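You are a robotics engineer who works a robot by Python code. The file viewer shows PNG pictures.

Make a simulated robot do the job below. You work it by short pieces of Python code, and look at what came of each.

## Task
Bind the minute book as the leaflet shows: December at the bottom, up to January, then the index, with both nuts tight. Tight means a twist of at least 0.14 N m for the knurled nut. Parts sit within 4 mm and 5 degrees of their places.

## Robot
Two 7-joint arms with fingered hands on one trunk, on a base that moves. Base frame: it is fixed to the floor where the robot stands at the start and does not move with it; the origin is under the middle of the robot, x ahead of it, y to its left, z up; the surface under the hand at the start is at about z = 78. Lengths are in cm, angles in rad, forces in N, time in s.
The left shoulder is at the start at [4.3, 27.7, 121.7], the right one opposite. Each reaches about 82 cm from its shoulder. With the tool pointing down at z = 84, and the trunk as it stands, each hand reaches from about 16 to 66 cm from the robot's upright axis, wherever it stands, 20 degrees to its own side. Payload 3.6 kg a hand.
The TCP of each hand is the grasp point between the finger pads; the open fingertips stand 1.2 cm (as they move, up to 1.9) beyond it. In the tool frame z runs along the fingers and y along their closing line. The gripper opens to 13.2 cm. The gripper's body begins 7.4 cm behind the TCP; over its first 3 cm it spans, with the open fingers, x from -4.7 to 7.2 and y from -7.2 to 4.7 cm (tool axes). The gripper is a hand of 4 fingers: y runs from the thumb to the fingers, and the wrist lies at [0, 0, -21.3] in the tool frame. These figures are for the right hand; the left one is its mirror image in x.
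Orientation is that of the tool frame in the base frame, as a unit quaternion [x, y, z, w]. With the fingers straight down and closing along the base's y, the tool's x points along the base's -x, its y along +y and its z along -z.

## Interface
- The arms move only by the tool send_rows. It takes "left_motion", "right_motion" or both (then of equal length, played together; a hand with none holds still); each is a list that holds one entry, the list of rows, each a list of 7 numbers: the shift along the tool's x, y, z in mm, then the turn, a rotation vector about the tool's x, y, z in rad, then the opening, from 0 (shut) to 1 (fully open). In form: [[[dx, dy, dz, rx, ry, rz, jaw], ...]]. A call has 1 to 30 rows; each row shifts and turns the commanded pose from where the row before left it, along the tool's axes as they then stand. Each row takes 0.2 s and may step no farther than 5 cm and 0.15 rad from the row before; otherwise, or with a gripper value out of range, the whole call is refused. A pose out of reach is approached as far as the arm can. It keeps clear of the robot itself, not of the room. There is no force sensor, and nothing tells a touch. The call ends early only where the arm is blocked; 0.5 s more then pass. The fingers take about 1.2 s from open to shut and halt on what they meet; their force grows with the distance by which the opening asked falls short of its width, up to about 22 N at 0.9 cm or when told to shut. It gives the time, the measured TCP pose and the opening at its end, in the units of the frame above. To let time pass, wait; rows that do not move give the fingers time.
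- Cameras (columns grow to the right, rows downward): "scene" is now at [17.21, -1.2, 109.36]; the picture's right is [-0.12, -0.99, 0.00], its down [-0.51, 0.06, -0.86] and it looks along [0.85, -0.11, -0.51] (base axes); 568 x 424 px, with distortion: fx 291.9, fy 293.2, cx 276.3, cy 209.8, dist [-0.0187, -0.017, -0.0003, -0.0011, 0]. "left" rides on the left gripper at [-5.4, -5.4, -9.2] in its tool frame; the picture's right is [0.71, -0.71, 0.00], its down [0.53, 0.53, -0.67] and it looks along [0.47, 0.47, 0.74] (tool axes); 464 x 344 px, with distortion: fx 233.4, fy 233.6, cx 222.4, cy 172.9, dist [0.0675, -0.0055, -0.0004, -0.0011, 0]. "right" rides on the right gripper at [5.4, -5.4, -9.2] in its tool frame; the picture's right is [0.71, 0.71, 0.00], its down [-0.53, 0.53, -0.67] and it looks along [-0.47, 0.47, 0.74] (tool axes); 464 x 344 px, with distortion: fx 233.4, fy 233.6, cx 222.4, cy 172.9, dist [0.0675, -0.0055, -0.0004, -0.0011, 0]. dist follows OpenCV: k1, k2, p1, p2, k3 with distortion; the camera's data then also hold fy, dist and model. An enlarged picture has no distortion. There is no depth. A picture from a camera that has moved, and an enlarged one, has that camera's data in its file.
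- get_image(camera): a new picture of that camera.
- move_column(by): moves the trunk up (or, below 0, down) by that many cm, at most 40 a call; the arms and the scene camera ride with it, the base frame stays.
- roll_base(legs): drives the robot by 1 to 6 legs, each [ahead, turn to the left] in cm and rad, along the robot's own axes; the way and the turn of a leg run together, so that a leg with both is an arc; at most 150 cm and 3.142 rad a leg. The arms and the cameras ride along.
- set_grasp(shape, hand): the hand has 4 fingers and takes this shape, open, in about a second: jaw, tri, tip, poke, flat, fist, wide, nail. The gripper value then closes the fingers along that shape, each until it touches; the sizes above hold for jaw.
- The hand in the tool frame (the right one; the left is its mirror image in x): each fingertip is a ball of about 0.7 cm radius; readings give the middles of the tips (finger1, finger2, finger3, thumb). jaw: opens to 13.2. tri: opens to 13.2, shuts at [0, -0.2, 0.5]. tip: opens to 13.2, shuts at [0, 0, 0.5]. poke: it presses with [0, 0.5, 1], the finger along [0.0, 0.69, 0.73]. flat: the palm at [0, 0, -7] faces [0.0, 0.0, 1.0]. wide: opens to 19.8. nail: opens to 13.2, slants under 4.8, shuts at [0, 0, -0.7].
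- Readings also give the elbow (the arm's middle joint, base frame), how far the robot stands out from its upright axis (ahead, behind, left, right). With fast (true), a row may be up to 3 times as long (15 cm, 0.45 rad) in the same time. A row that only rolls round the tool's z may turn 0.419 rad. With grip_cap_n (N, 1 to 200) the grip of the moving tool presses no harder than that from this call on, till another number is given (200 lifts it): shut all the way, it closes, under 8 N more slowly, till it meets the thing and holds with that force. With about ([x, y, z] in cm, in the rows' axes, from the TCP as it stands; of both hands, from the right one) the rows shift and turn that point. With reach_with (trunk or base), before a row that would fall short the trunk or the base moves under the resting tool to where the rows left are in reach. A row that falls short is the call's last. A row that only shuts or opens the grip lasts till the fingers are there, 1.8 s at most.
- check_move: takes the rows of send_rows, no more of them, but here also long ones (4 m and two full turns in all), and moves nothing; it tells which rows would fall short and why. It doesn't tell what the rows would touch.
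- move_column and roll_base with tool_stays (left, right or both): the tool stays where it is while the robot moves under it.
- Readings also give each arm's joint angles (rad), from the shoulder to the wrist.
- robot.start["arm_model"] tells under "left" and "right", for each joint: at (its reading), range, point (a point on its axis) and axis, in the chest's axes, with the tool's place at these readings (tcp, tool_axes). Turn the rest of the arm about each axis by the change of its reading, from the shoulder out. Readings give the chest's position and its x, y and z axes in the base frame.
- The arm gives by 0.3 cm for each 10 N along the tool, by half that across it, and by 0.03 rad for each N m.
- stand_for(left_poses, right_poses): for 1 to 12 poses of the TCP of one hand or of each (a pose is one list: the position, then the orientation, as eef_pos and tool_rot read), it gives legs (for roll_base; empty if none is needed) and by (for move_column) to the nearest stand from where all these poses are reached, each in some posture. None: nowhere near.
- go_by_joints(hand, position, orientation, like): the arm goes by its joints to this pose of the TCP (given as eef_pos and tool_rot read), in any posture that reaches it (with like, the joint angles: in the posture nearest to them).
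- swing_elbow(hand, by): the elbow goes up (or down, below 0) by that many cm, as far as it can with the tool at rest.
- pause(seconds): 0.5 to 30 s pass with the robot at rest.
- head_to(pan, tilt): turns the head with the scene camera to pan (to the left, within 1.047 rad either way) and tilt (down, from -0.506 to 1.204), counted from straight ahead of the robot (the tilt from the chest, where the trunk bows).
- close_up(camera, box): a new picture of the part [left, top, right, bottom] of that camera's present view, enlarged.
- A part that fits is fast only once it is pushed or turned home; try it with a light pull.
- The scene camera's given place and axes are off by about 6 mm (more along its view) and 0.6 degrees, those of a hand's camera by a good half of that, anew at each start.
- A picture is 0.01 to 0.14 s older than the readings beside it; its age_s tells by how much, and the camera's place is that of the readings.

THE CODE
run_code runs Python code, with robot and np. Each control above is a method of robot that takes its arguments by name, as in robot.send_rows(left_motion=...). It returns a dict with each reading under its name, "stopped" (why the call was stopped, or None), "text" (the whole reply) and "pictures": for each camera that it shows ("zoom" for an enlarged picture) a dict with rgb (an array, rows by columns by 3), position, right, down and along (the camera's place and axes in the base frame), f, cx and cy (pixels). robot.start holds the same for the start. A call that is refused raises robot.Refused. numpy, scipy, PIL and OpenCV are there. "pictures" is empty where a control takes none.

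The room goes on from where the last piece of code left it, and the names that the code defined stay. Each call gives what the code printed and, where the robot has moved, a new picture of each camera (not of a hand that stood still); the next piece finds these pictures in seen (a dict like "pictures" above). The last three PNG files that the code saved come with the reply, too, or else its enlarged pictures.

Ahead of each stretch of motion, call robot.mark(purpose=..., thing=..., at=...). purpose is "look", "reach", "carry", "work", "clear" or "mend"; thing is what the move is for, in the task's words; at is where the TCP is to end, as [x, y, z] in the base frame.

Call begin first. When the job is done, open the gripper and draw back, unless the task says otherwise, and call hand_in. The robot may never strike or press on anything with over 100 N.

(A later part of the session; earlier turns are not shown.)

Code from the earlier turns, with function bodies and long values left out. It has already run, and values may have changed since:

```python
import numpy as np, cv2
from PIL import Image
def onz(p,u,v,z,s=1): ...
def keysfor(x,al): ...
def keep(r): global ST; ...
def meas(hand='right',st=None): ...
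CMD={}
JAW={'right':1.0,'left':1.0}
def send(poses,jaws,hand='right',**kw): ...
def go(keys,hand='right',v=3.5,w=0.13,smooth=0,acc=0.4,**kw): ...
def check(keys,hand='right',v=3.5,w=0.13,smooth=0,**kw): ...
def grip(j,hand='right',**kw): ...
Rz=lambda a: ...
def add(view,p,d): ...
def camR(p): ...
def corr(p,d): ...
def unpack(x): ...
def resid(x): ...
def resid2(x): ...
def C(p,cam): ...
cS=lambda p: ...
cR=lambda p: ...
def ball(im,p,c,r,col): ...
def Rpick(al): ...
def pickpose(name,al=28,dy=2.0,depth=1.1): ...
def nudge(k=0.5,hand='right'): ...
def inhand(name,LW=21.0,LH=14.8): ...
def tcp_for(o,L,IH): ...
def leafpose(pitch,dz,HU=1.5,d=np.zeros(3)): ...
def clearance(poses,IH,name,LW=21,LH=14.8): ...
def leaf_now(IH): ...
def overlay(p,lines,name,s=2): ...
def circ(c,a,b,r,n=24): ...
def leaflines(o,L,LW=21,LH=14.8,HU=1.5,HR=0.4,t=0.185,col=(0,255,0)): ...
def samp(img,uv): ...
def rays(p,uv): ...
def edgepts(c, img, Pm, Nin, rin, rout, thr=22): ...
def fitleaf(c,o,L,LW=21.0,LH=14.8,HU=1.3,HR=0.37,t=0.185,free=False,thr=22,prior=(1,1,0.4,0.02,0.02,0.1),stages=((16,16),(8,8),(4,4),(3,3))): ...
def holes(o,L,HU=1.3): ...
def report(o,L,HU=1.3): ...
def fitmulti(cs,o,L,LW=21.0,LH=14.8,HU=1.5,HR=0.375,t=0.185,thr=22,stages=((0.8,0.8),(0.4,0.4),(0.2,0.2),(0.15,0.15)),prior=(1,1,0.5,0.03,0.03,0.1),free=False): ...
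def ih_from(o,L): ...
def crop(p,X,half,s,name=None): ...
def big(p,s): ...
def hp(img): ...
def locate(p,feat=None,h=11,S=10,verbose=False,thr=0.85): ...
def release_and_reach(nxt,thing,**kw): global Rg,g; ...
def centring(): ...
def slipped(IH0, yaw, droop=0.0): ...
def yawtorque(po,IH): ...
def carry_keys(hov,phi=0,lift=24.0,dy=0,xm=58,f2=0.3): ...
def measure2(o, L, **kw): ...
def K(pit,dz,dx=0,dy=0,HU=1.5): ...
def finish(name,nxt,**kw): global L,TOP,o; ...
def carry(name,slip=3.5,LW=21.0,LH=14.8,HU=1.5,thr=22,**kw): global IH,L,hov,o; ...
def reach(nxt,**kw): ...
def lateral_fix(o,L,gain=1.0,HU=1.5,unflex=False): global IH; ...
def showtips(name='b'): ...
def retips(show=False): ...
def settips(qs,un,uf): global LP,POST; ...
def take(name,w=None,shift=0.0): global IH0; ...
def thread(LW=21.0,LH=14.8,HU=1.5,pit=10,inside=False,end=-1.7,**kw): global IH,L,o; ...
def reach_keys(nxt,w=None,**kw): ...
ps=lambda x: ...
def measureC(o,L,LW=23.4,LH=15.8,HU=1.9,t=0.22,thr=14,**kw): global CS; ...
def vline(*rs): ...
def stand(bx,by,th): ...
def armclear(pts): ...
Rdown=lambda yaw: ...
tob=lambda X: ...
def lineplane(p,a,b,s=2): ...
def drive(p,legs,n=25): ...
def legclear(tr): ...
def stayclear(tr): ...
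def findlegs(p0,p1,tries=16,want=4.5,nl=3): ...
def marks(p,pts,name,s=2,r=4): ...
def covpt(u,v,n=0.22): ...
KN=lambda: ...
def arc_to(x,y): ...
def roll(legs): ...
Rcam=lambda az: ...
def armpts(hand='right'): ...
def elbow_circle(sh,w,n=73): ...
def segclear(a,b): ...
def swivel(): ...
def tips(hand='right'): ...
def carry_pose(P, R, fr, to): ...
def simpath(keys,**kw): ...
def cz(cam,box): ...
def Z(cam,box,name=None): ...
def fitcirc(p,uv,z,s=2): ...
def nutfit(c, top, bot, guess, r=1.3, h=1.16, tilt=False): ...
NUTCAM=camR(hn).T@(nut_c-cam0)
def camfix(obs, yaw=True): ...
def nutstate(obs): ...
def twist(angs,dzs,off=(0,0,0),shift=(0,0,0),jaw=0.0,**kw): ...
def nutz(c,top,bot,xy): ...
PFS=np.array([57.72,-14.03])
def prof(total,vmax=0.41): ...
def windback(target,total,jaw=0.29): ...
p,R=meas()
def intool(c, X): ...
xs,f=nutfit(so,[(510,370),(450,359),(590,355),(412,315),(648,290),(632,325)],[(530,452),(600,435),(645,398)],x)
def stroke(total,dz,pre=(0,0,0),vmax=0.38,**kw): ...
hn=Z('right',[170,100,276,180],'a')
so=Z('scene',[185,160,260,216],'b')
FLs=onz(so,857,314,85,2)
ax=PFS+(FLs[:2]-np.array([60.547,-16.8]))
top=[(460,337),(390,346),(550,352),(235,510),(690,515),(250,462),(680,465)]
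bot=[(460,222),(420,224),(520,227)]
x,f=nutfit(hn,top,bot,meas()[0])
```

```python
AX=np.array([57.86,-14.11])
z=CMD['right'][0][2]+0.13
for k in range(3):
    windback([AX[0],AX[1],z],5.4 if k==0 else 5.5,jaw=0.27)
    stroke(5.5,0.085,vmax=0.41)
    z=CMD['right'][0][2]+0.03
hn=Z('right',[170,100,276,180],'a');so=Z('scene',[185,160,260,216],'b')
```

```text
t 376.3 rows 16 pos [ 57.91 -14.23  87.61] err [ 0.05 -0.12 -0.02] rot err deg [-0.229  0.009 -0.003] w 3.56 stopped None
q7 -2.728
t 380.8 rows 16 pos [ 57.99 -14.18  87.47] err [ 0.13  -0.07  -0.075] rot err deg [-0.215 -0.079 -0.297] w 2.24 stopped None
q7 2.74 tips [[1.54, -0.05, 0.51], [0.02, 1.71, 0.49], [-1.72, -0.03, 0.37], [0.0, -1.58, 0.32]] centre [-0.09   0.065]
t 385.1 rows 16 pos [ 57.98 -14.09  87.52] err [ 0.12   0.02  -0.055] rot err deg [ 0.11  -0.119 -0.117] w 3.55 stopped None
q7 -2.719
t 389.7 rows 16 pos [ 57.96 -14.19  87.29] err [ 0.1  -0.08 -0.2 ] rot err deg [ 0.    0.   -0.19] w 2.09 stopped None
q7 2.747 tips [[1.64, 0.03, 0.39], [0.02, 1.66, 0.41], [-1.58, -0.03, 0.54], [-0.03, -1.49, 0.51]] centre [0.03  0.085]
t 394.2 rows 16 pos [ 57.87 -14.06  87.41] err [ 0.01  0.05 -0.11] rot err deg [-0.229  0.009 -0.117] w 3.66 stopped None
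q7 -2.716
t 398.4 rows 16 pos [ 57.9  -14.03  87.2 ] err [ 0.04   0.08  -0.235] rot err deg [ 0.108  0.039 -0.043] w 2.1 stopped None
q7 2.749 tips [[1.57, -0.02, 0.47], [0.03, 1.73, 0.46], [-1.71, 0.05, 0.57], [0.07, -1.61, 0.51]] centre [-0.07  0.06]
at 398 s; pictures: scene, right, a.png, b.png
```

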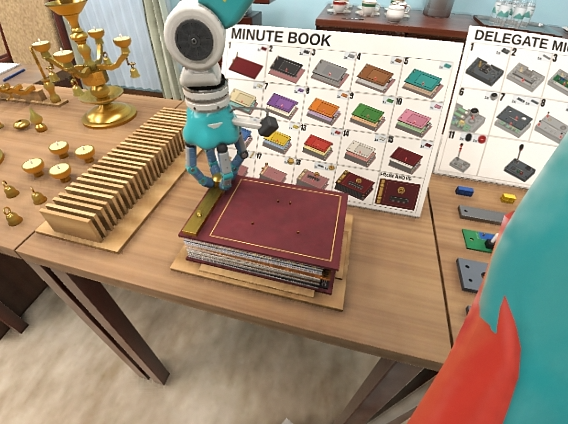

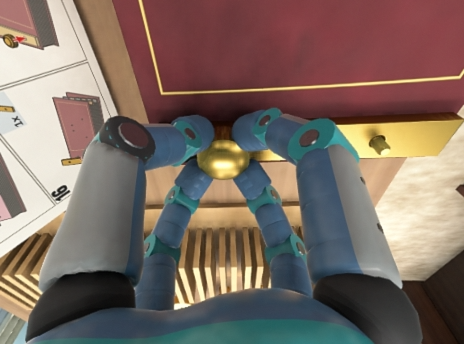

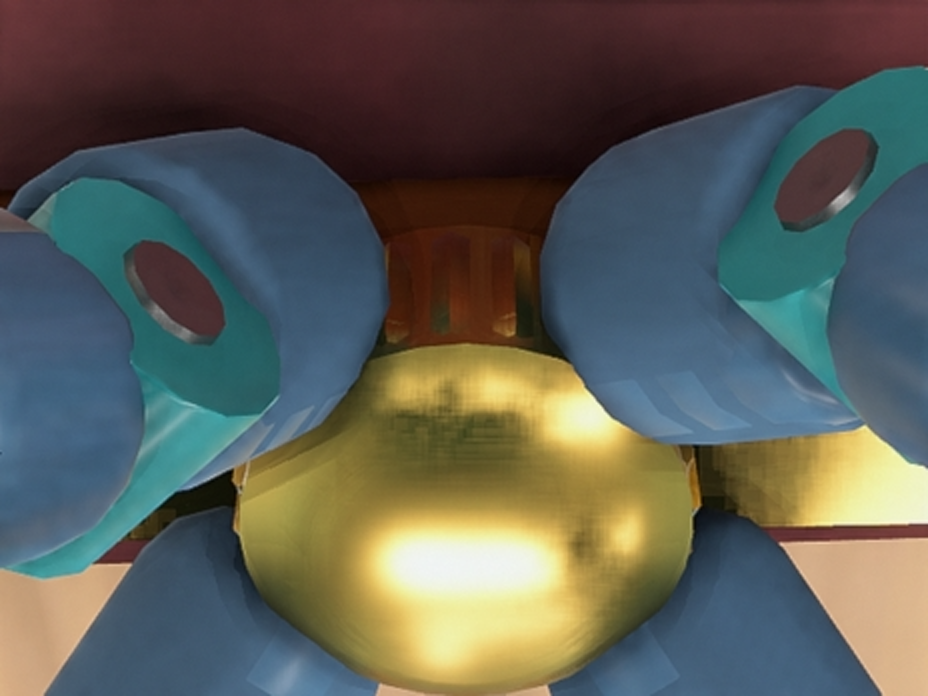

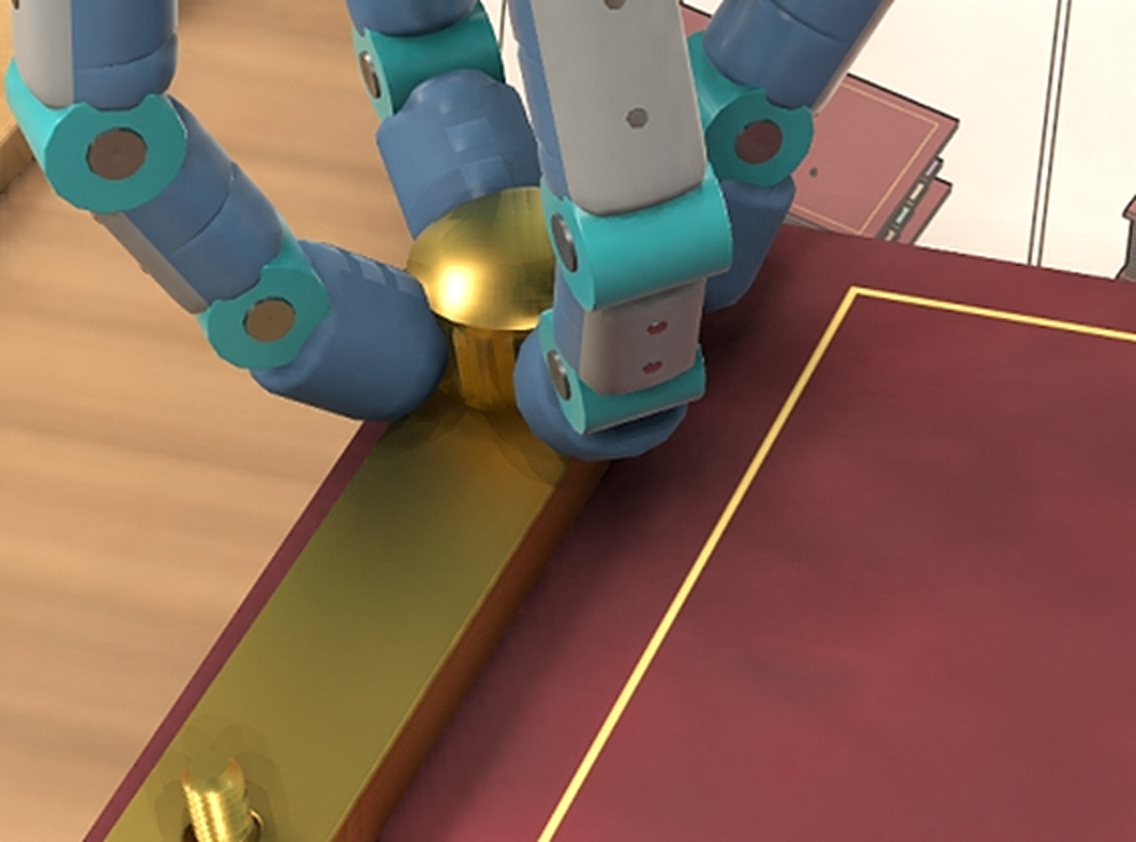

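```python
FLs=onz(so,854,291,85,2);print(ST['chest position'],'FL',FLs)
ax=PFS+(FLs[:2]-np.array([60.547,-16.8]))
print(np.array(nutz(so,[(505,330),(460,324),(530,330)],[(500,411),(470,406)],ax)))
top=[(465,344),(390,353),(550,357),(239,515),(693,520),(250,470),(683,470)];bot=[(465,225),(420,228),(520,230)]
x,f=nutfit(hn,top,bot,meas()[0]);print(x,f,intool(hn,x))
sw=Z('scene',[160,160,370,316],'a')
```

```text
[10.0, -39.16, 128.41] FL [ 60.645 -16.882  85.   ]
[85.991 85.977 85.977 86.011 85.982]
[ 57.918 -14.083  87.23 ] [-0.008  0.001 -0.012 -0.002 -0.    -0.01  -0.007  0.004  0.011  0.009] [-0.041 -0.07  -0.029]
at 398 s; pictures: a.png
```

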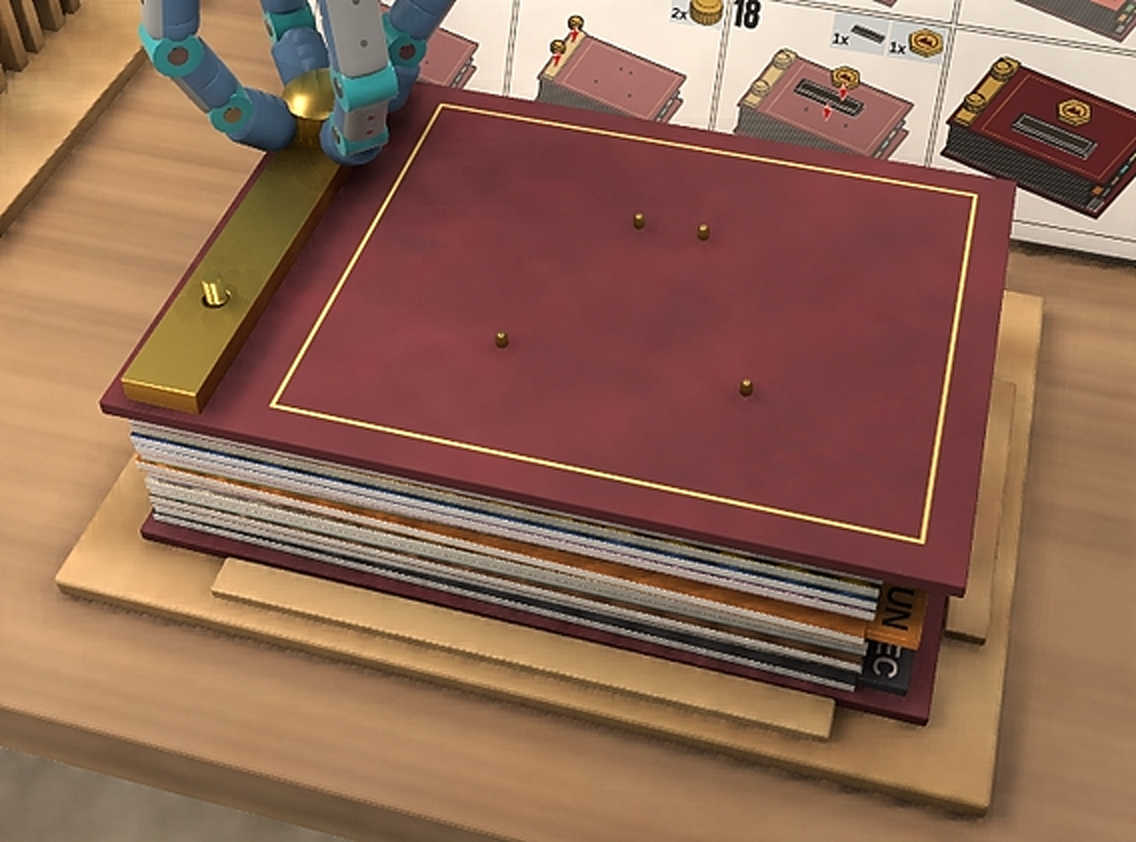

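```python
z=87.56
for k in range(2):
    windback([AX[0],AX[1],z],5.5,jaw=0.27)
    stroke(5.5,0.085,vmax=0.41)
    z=CMD['right'][0][2]
hn=Z('right',[170,100,276,180],'a');so=Z('scene',[185,160,260,216],'b')
```

```text
t 403.1 rows 16 pos [ 57.98 -14.19  87.39] err [ 0.12 -0.08 -0.17] rot err deg [ 0.     0.    -0.346] w 3.5 stopped None
q7 -2.717
t 407.2 rows 16 pos [ 58.03 -14.07  87.14] err [ 0.17   0.04  -0.335] rot err deg [-0.039  0.108 -0.043] w 1.95 stopped None
q7 2.747 tips [[1.62, -0.03, 0.5], [0.04, 1.65, 0.48], [-1.63, -0.05, 0.52], [0.03, -1.64, 0.51]] centre [-0.005  0.005]
t 411.7 rows 16 pos [ 57.8  -14.13  87.27] err [-0.06  -0.02  -0.205] rot err deg [-0.119 -0.11  -0.117] w 3.51 stopped None
q7 -2.719
t 416.6 rows 16 pos [ 58.   -14.    87.09] err [ 0.14  0.11 -0.3 ] rot err deg [-0.039  0.108 -0.043] w 2.07 stopped None
q7 2.747 tips [[1.57, -0.08, 0.4], [0.06, 1.58, 0.53], [-1.65, 0.01, 0.56], [0.02, -1.6, 0.46]] centre [-0.04 -0.01]
at 417 s; pictures: scene, a.png, b.png
```

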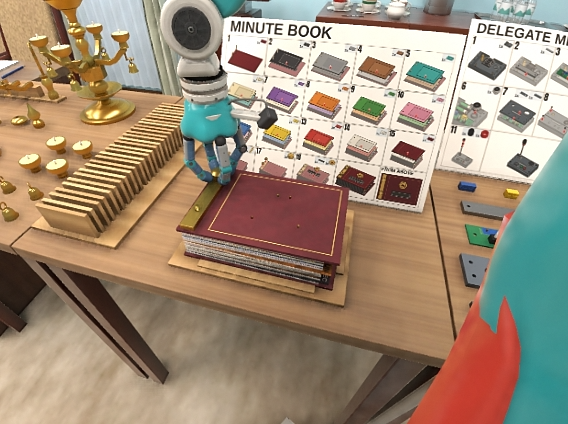

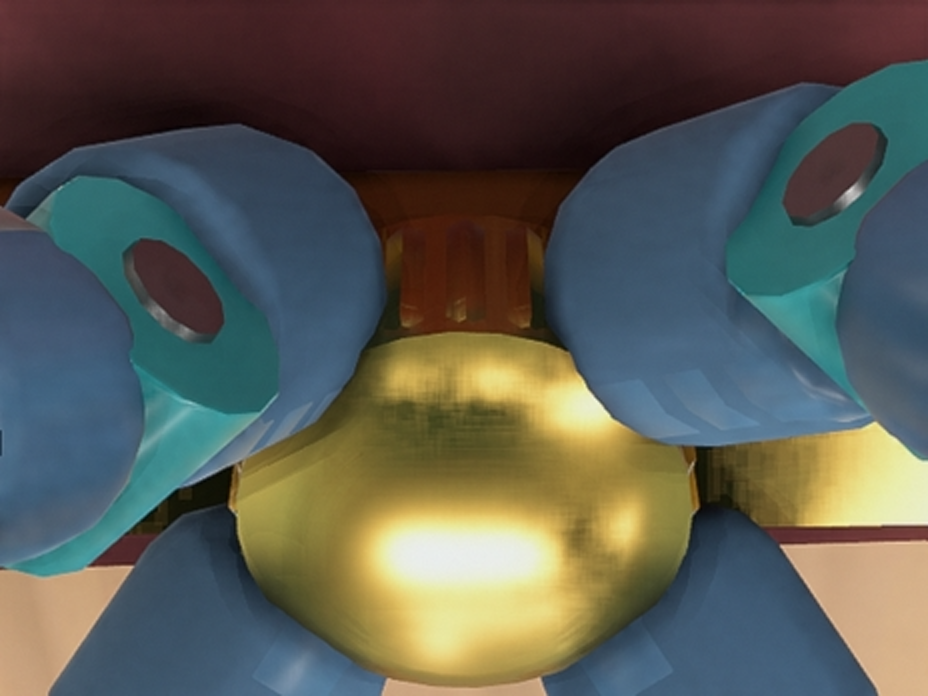

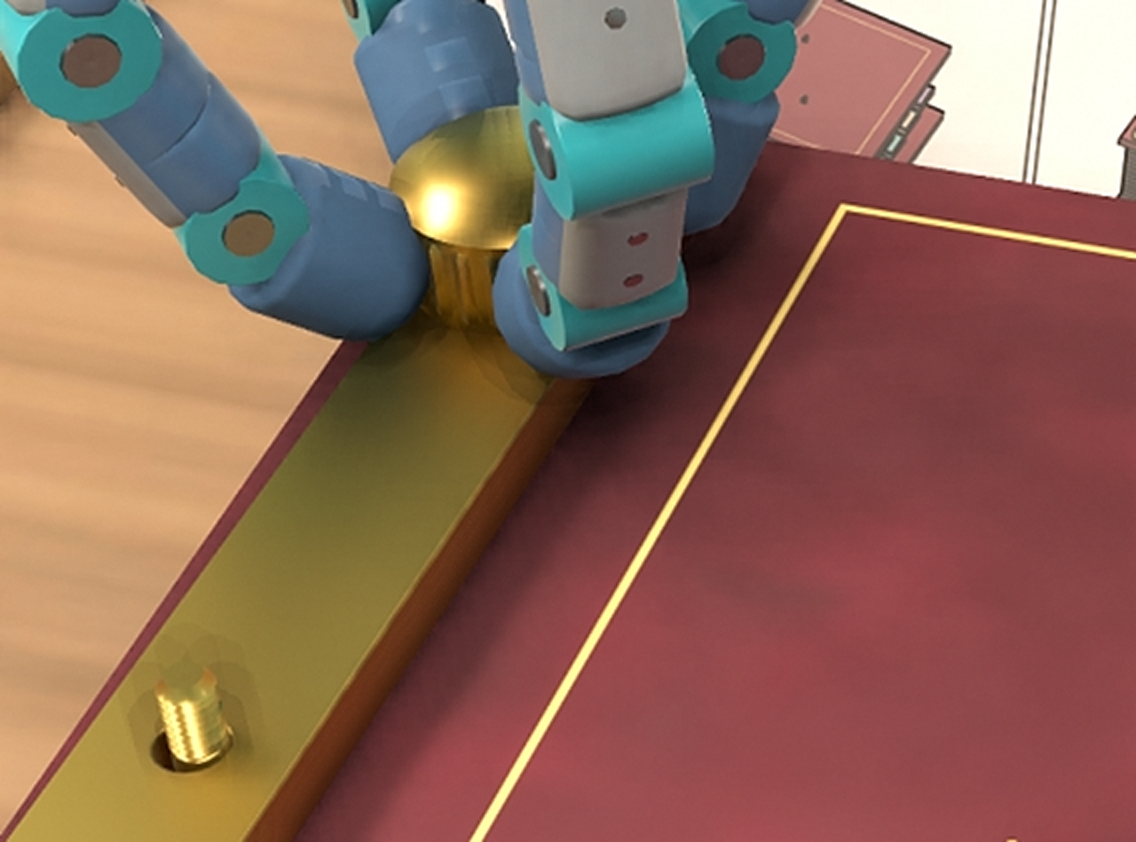

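```python
FLs=onz(so,844,208,85,2);print(ST['chest position'],ST['trunk travel left (down, up)'],'FL',FLs,ST['right_elbow'],ST['right_joint angles'])
ax=PFS+(FLs[:2]-np.array([60.547,-16.8]))
print(np.array(nutz(so,[(485,249),(440,243),(510,249)],[(480,327),(450,323)],ax)))
top=[(465,332),(390,341),(550,345),(236,505),(692,510),(248,460),(682,462)];bot=[(465,216),(420,219),(520,220)]
x,f=nutfit(hn,top,bot,meas()[0]);print(x,f,intool(hn,x))
sw=Z('scene',[160,150,370,306],'a');hq=Z('right',[320,110,420,185],'b')
```

```text
[10.04, -39.07, 127.27] [-55.6, 12.0] FL [ 60.653 -16.878  85.   ] [61.49, -33.75, 129.06] [1.511, 0.763, -2.121, 1.484, -1.356, 0.742, 2.747]
[85.879 85.85  85.872 85.97  85.919]
[ 58.028 -14.167  87.152] [-0.003  0.004 -0.004  0.005  0.003 -0.01  -0.008 -0.003  0.001  0.011] [-0.015 -0.111  0.004]
at 417 s; pictures: a.png, b.png
```

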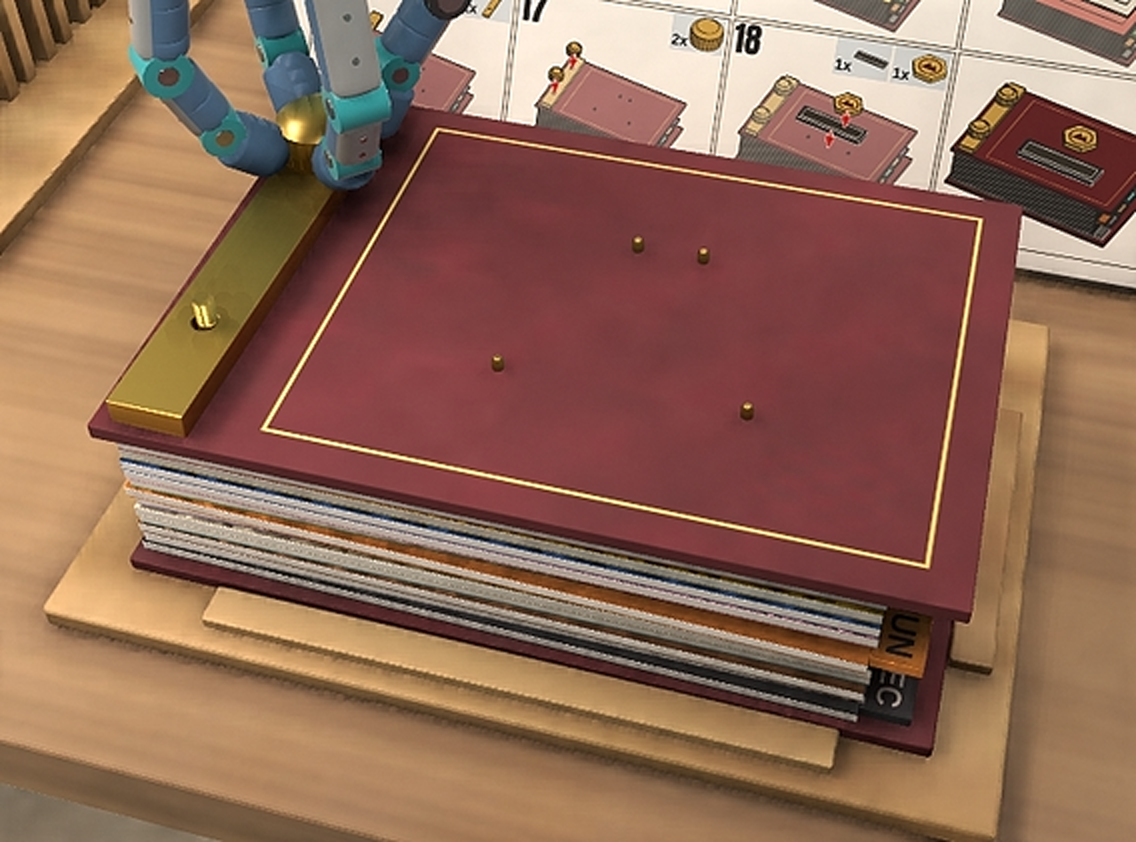

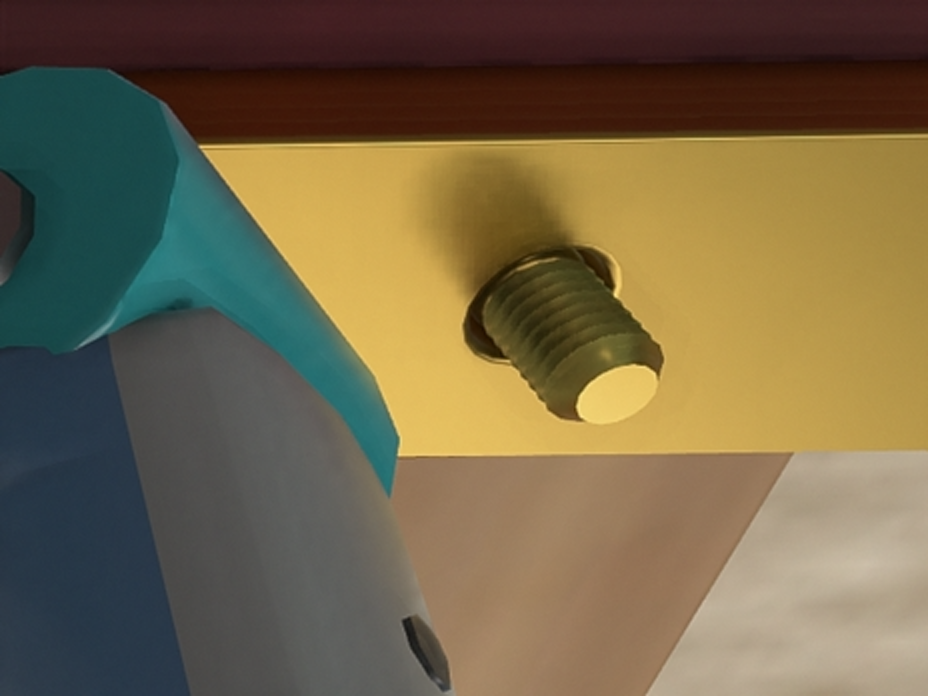

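```python
windback([AX[0]+0.03,AX[1],87.47],5.5,jaw=0.27)
k0=Z('right',[170,100,276,180],'a');s0=Z('scene',[185,150,260,206],'c')
grip(0.0,grip_cap_n=200)
k1=Z('right',[190,110,256,160])
r=twist(prof(2.75,0.3),[0.003]*20)
k2=Z('right',[190,110,256,160])
def strip(ps,name,s=1):
    Image.fromarray(np.concatenate([big(p,s) for p in ps],0 if len(ps)>2 else 1)).save(name+'.png')
strip([k1,k2],'b')
```

```text
t 421.1 rows 16 pos [ 57.91 -14.05  87.31] err [ 0.02  0.06 -0.16] rot err deg [-0.005 -0.115 -0.232] w 3.59 stopped None
q7 -2.704
t 422.6 rows 1 pos [ 57.94 -14.25  87.07] err [ 0.05 -0.14 -0.4 ] rot err deg [ 0.     0.    -0.232] w 2.23 stopped None
t 425.4 rows 11 pos [ 58.16 -13.99  87.98] err [0.27  0.12  0.543] rot err deg [-0.06  -0.357  0.79 ] w 2.2 stopped None
q7 0.01 tips [[1.2, -0.04, 0.37], [-0.01, 1.39, 0.38], [-1.59, -0.03, 0.46], [-0.02, -1.27, 0.28]] centre [-0.195  0.06 ]
at 425 s; pictures: scene, right, a.png, c.png, b.png
```

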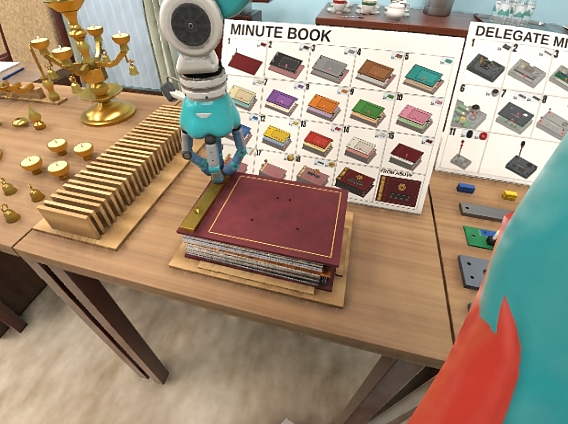

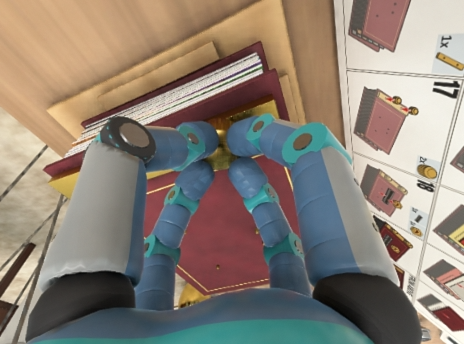

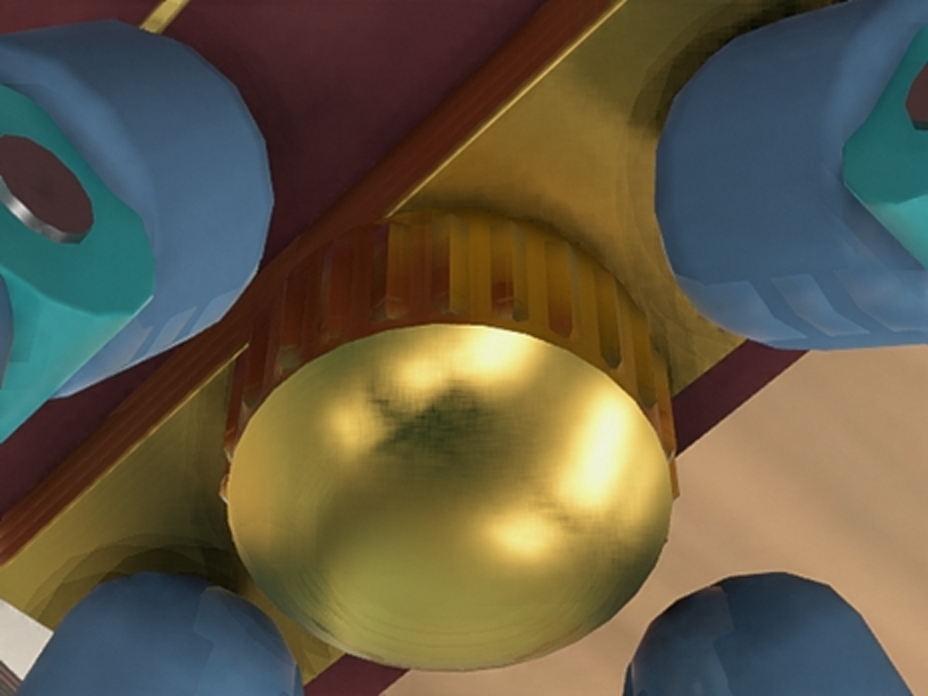

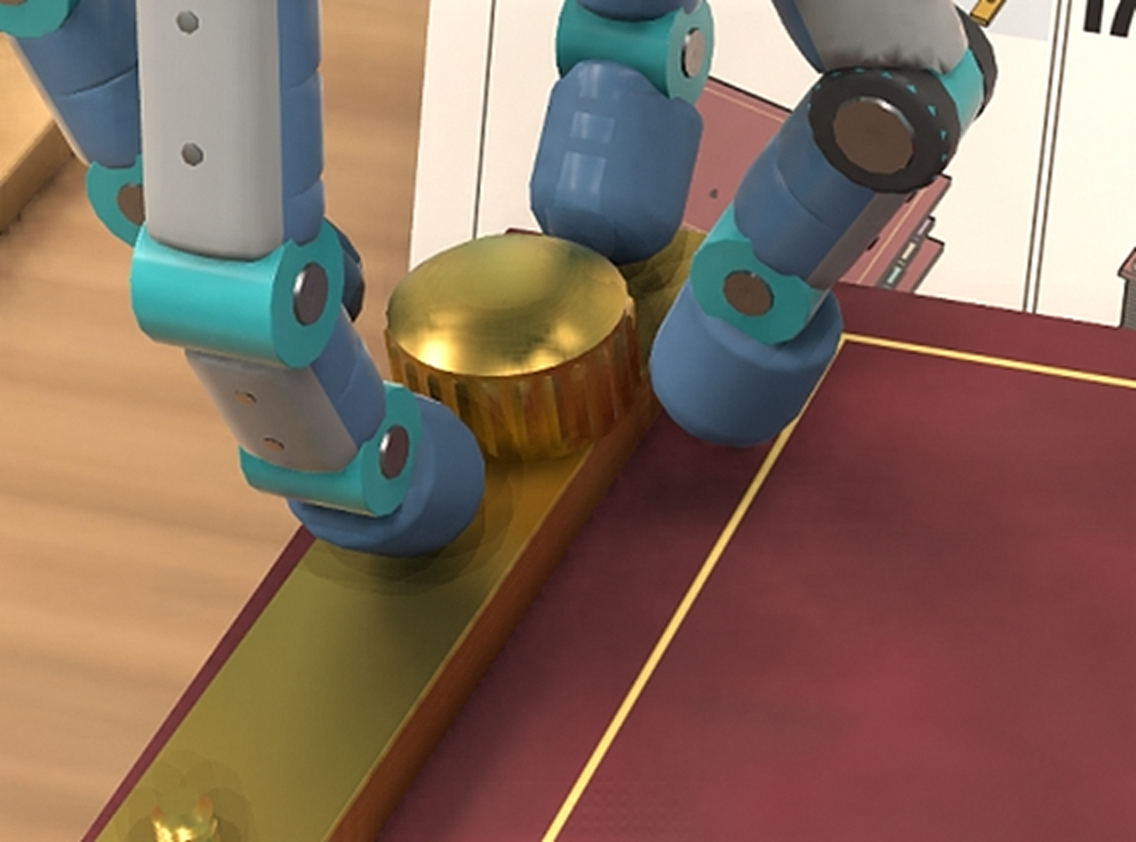

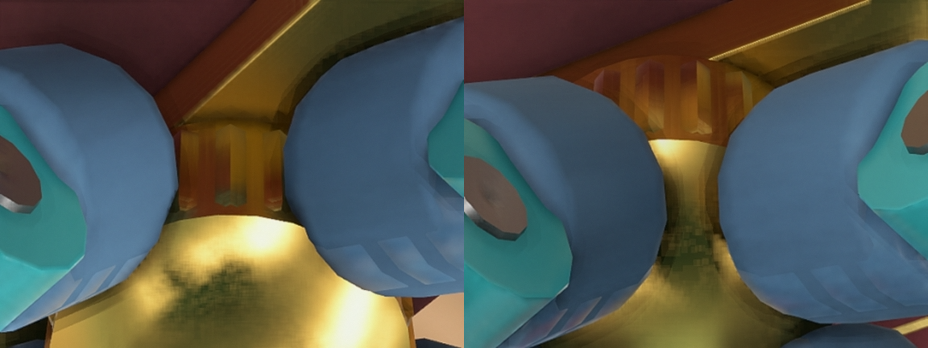

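```python
robot.mark(purpose='clear',thing='first knurled nut',at=[57.9,-14.1,93])
c,R=CMD['right']
send([(c+[0,0,0.4],R)],[0.35])
go([(c+[0,0,5.8],R,0.35)],v=2.5)
s1=Z('scene',[185,150,260,206],'a');k3=Z('right',[150,30,296,140],'b');sw=Z('scene',[160,150,370,306],'c')
lg=arc_to(21.5,-14.3)
```

```text
t 426.8 rows 1 pos [ 57.89 -14.18  87.71] err [ 0.    -0.07  -0.127] rot err deg [-0.113 -0.018 -0.133] w 4.68 stopped None
t 428.2 rows 4 pos [ 57.83 -14.22  93.27] err [-0.06  -0.11   0.033] rot err deg [-0.113 -0.018 -0.133] w 4.68 stopped None
leg [[27.976, 0.295]] end [ 21.5   -14.3     1.279] legs 6.8 stays 1.8
at 428 s; pictures: scene, right, a.png, b.png, c.png
```

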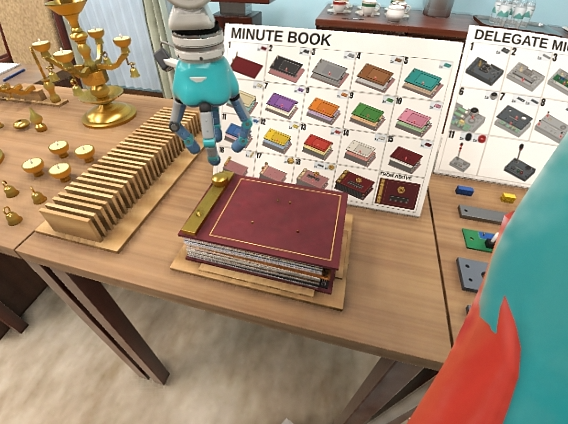

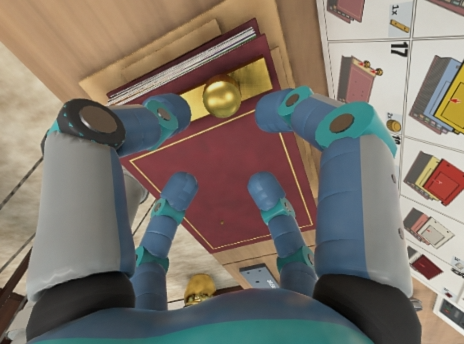

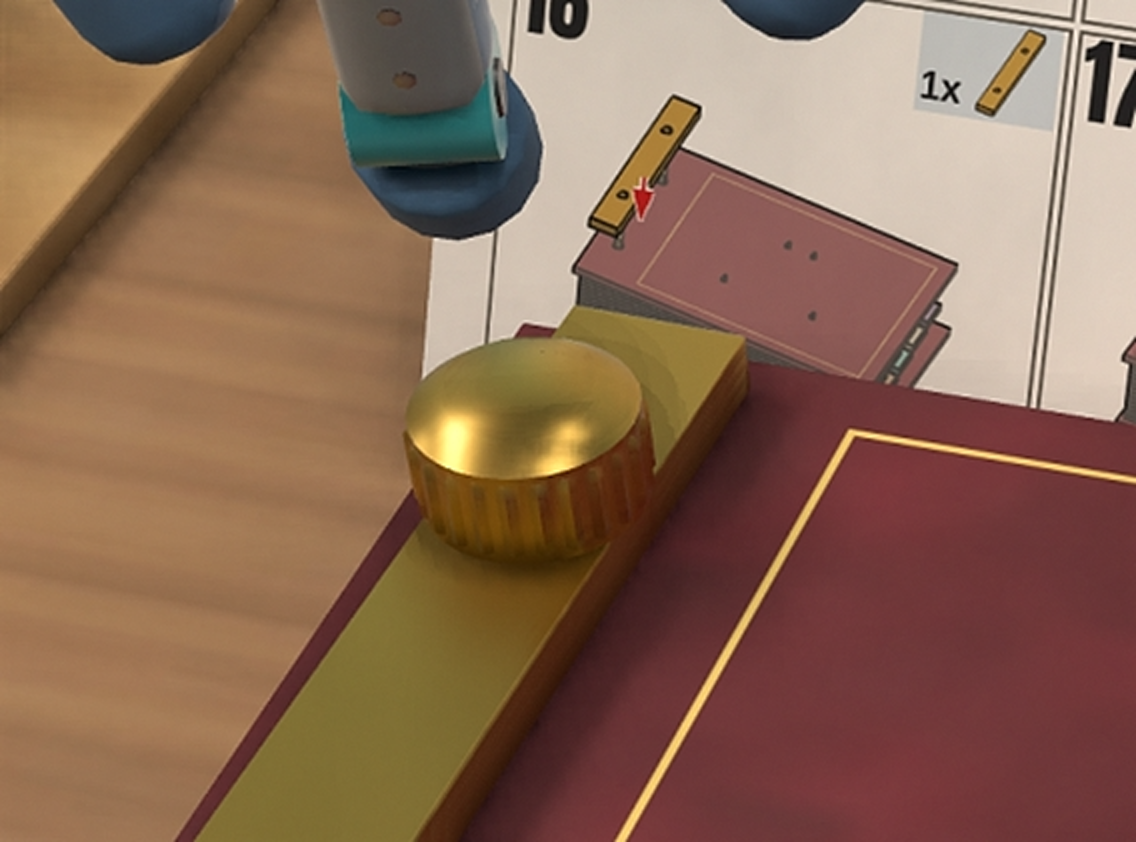

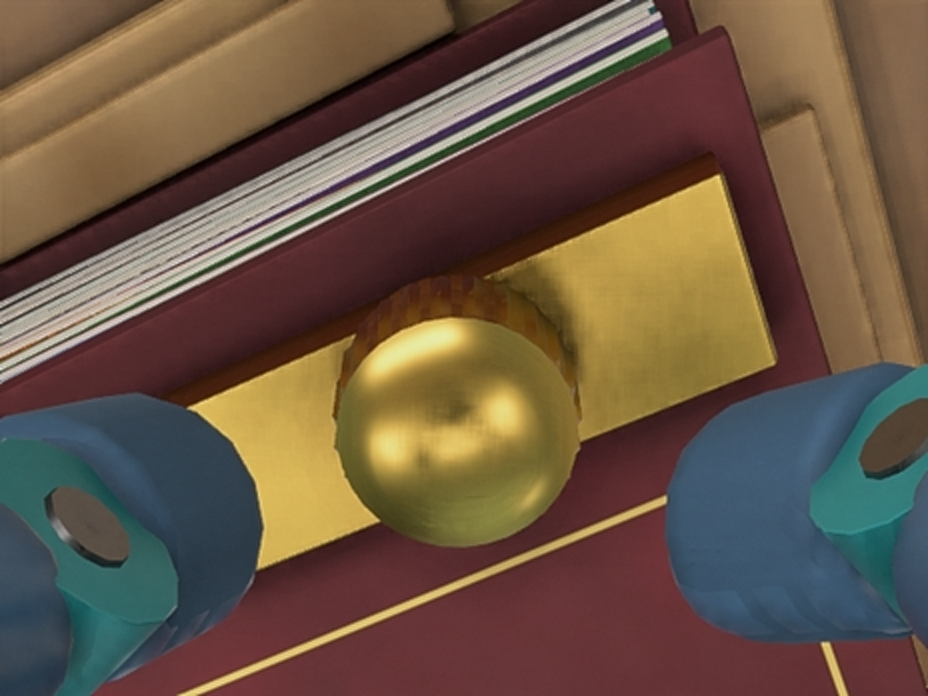

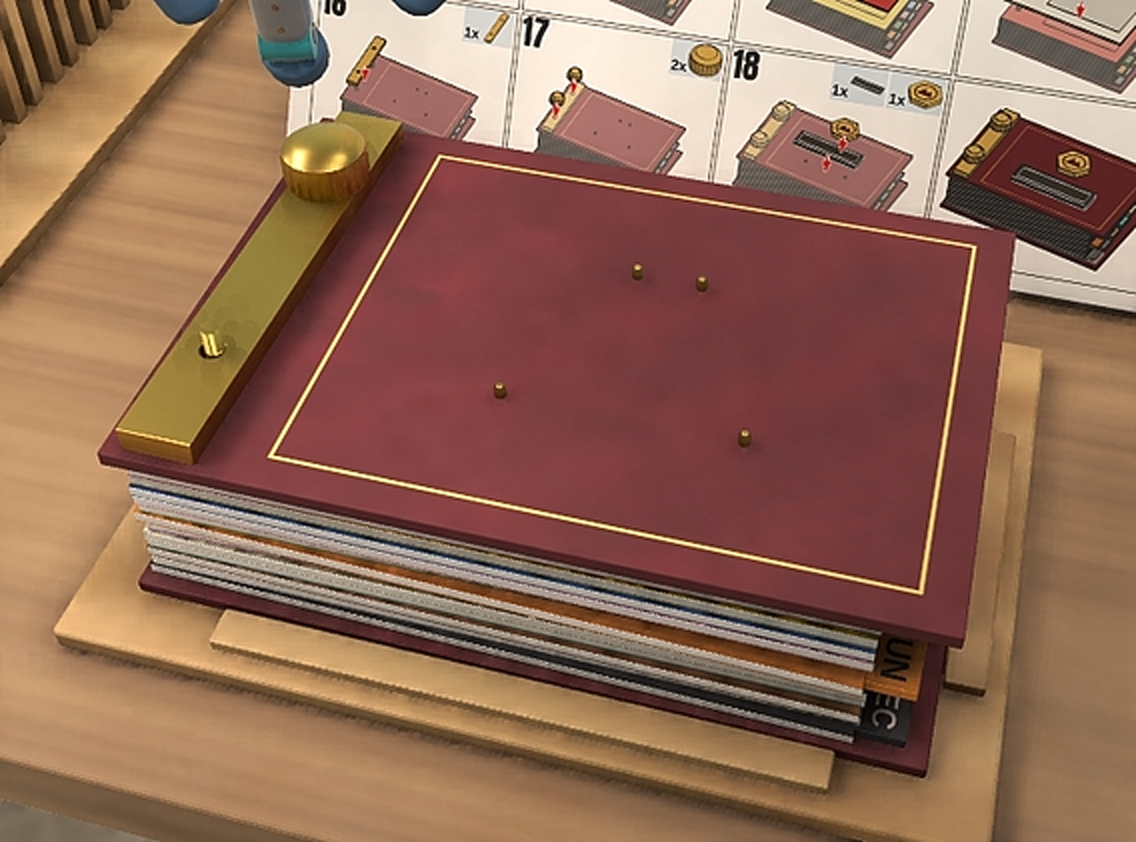

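```python
robot.mark(purpose='reach',thing='second knurled nut',at=[94.2,4.7,79.3])
lg=arc_to(20.9,-14.2)
r=roll(lg);print(ST['right_elbow'],ST['right_joint angles'])
p,R=meas();az=np.arctan2(*(R@np.array([1,-1,0]))[[1,0]]);print('az',az)
Rn=Rcam(1.53)
keys=[([80,13,95],Rcam(1.5),0.35),([94.2,4.7,92],Rn,0.35),([94.2,4.7,84],Rn,0.35)]
check(keys,smooth=5);simpath(keys,smooth=5)
```

```text
leg [[27.848, 0.338]] end [ 20.9   -14.2     1.322] legs 6.5 stays 2.9
None [22.01, -14.23, 1.328] [58.61, 25.53, 93.13]
[70.88, 5.91, 132.05] [1.503, 0.887, -1.936, 1.59, -1.45, 0.922, 0.038]
az 1.4371232569157852
16 every row is in reach
right fingertips at the last pose, as now bent (base frame): [[96.3, 6.8, 83.5], [96.2, 2.5, 83.5], [91.9, 2.7, 83.5], [92.1, 6.9, 83.5]]
[59.8 24.9 93.2] [ 1.47  0.93 -1.9   1.61 -1.49  0.94  0.03] 0.0 [ 72.   5. 131.] 31.8
[64.9 21.8 93.7] [ 1.42  1.09 -1.87  1.68 -1.52  0.95 -0.08] 0.0 [ 76.   1. 132.] 29.1
[70.7 18.5 94.2] [ 1.35  1.26 -1.83  1.72 -1.52  0.95 -0.24] 0.0 [ 78.  -4. 132.] 26.2
[76.4 15.1 94.7] [ 1.28  1.4  -1.79  1.7  -1.49  0.95 -0.43] 0.0 [ 80.  -8. 133.] 23.7
[82.1 11.7 94.5] [ 1.18  1.5  -1.74  1.63 -1.43  0.94 -0.66] 0.0 [ 81. -12. 133.] 21.2
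[87.8  8.4 93.3] [ 1.06  1.55 -1.69  1.49 -1.33  0.91 -0.9 ] 0.0 [ 81. -14. 132.] 19.0
[93.1  5.4 91. ] [ 0.92  1.53 -1.63  1.28 -1.2   0.88 -1.17] 0.0 [ 81. -14. 130.] 17.2
[94.2  4.7 85.3] [ 0.79  1.39 -1.59  1.09 -1.15  0.82 -1.28] 0.0 [ 81. -13. 125.] 13.4
[94.2  4.7 84. ] [ 0.75  1.35 -1.55  1.04 -1.16  0.82 -1.29] 0.0 [ 81. -13. 124.] 12.5
at 431 s; pictures: scene, right, left
```

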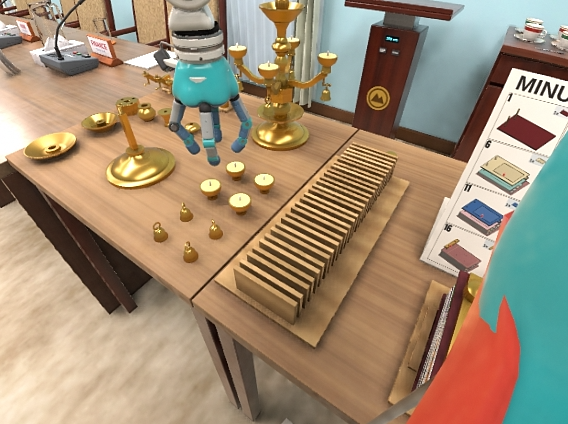

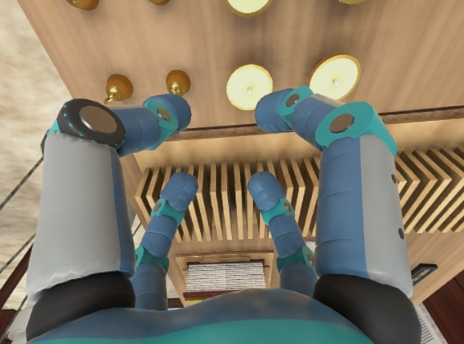

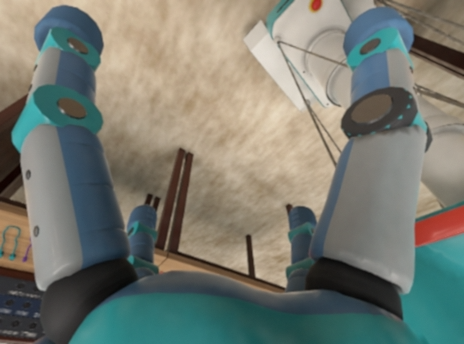

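```python
keys=[([76,9,94],Rcam(1.5),0.35),([94.2,4.7,92],Rn,0.35),([94.2,4.7,83.5],Rn,0.35)]
go(keys,smooth=4,v=4.0)
print(ST['right_elbow'],ST['right_joint angles'],armclear(armpts()))
hn=Z('right',[150,40,296,150],'a')
```

```text
t 434.0 rows 15 pos [94.29  4.76 83.69] err [0.09 0.06 0.19] rot err deg [0.107 0.042 0.153] w 4.68 stopped None
[79.94, -10.04, 125.67] [0.916, 1.307, -1.894, 0.998, -0.885, 0.714, -1.412] 13.211296306198456
at 434 s; pictures: scene, right, a.png
```

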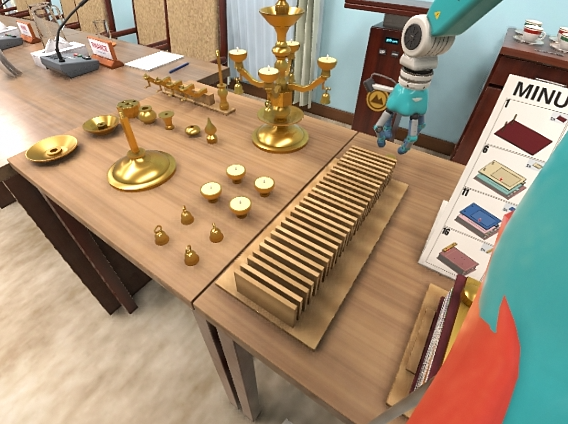

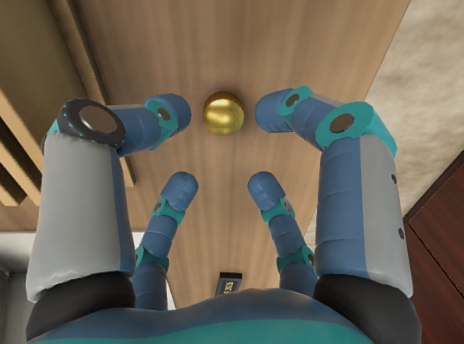

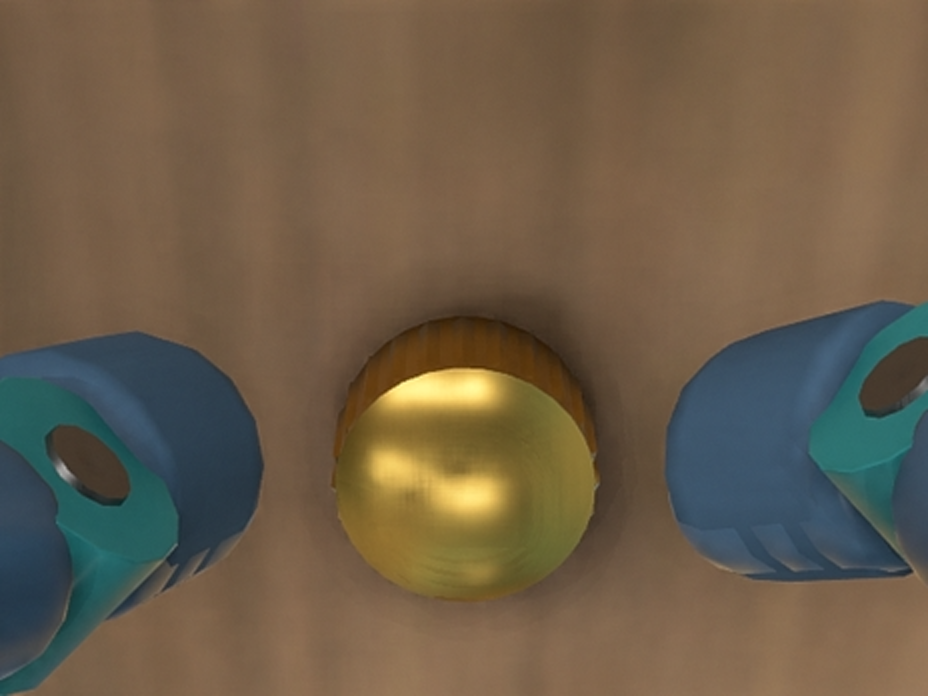

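```python
p,R=meas()
top=[(336,484),(463,368),(595,484),(466,600),(372,402),(557,400),(375,566),(557,566)];bot=[(462,316)]
x,f=nutfit(hn,top,bot,p-[0,0,4.3]);t=intool(hn,x)+[-0.02,0.10,0];print(x,f,t,R@t)
for z in [79.2,79.3,79.4]: print(fitcirc(hn,top,z))
N2=p+R@t;print(N2)
N2[2]=79.33;N2[:2]=fitcirc(hn,top,79.33)[0][:2]+(R@(intool(hn,x)+[-0.02,0.1,0])+p-x)[:2];print(N2)
nudge(0.5)
go([([N2[0],N2[1],81.5],Rn),([N2[0],N2[1],79.42],Rn,0.30)],v=1.3,smooth=0.5)
print(tips(),armclear(armpts()))
hn=Z('right',[170,100,276,180],'a')
```

```text
[94.148  4.553 79.149] [ 0.005 -0.009  0.001 -0.     0.011  0.007 -0.006  0.002 -0.007] [-0.091  0.087  4.394] [-0.011 -0.117 -4.394]
(array([94.149,  4.582, 79.2  ]), np.float64(1.296211254965963), np.float64(0.01198768346711776))
(array([94.151,  4.637, 79.3  ]), np.float64(1.2866080378057125), np.float64(0.011898870523801675))
(array([94.153,  4.692, 79.4  ]), np.float64(1.2770048206545217), np.float64(0.011810057590342593))
[94.279  4.643 79.296]
[94.282  4.743 79.33 ]
t 435.5 rows 5 pos [94.17  4.74 79.29] err [-0.112 -0.003 -0.13 ] rot err deg [ 0.148 -0.065  0.046] w 3.89 stopped None
[[96.103  6.525 78.707]
 [95.977  2.829 78.657]
 [92.254  2.999 78.793]
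 [92.431  6.715 78.773]] 10.345914317140101
at 435 s; pictures: scene, right, a.png
```

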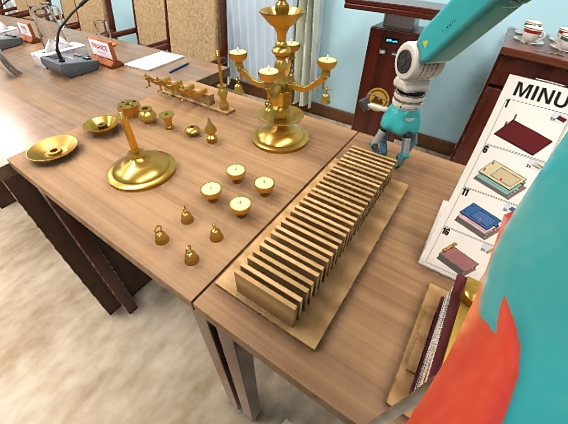

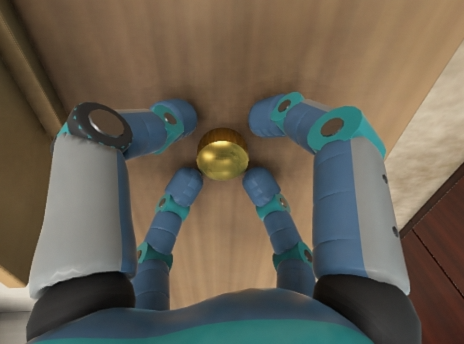

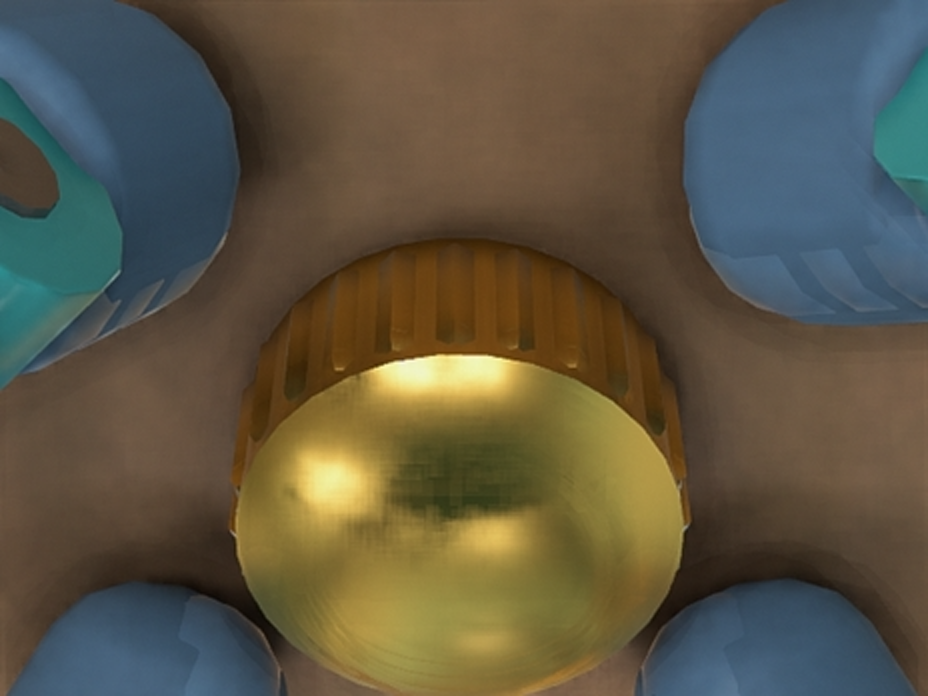

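```python
p,R=meas()
top=[(455,353),(340,380),(575,377),(237,530),(683,530),(262,445),(655,440),(300,640),(625,637)];bot=[(455,238),(370,256),(545,254)]
x,f=nutfit(hn,top,bot,p);t=intool(hn,x)+[-0.02,0.10,0];print(x,f,t,R@t)
d=R@t;d[2]=0.03
c=CMD['right'][0]
send([(c+d,Rn),(c+d,Rn)],[0.30,0.0],grip_cap_n=12)
print(ST['right_fingertips'])
robot.mark(purpose='carry',thing='second knurled nut',at=[49.8,-13.55,88.0])
go([(c+d+[0,0,3.0],Rn)],v=1.5)
print(ST['right_fingertips'])
hn=Z('right',[170,100,276,180],'a')
```

```text
[94.131  4.558 79.088] [-0.009 -0.002 -0.003  0.016  0.013  0.011  0.008 -0.013 -0.006  0.002 -0.006 -0.007] [-0.25   0.174  0.228] [-0.065 -0.297 -0.229]
t 437.0 rows 2 pos [94.08  4.5  79.19] err [-0.137  0.053 -0.26 ] rot err deg [0.214 0.083 0.046] w 2.16 stopped None
[[1.8, 0.04, 0.51], [0.05, 1.54, 0.55], [-1.5, -0.01, 0.45], [-0.03, -1.6, 0.46]]
t 438.1 rows 4 pos [94.06  4.4  82.29] err [-0.157 -0.047 -0.16 ] rot err deg [ 0.148 -0.065  0.046] w 2.04 stopped None
[[1.64, 0.01, 0.49], [0.05, 1.54, 0.55], [-1.5, -0.01, 0.45], [-0.03, -1.6, 0.46]]
at 438 s; pictures: scene, right, a.png
```

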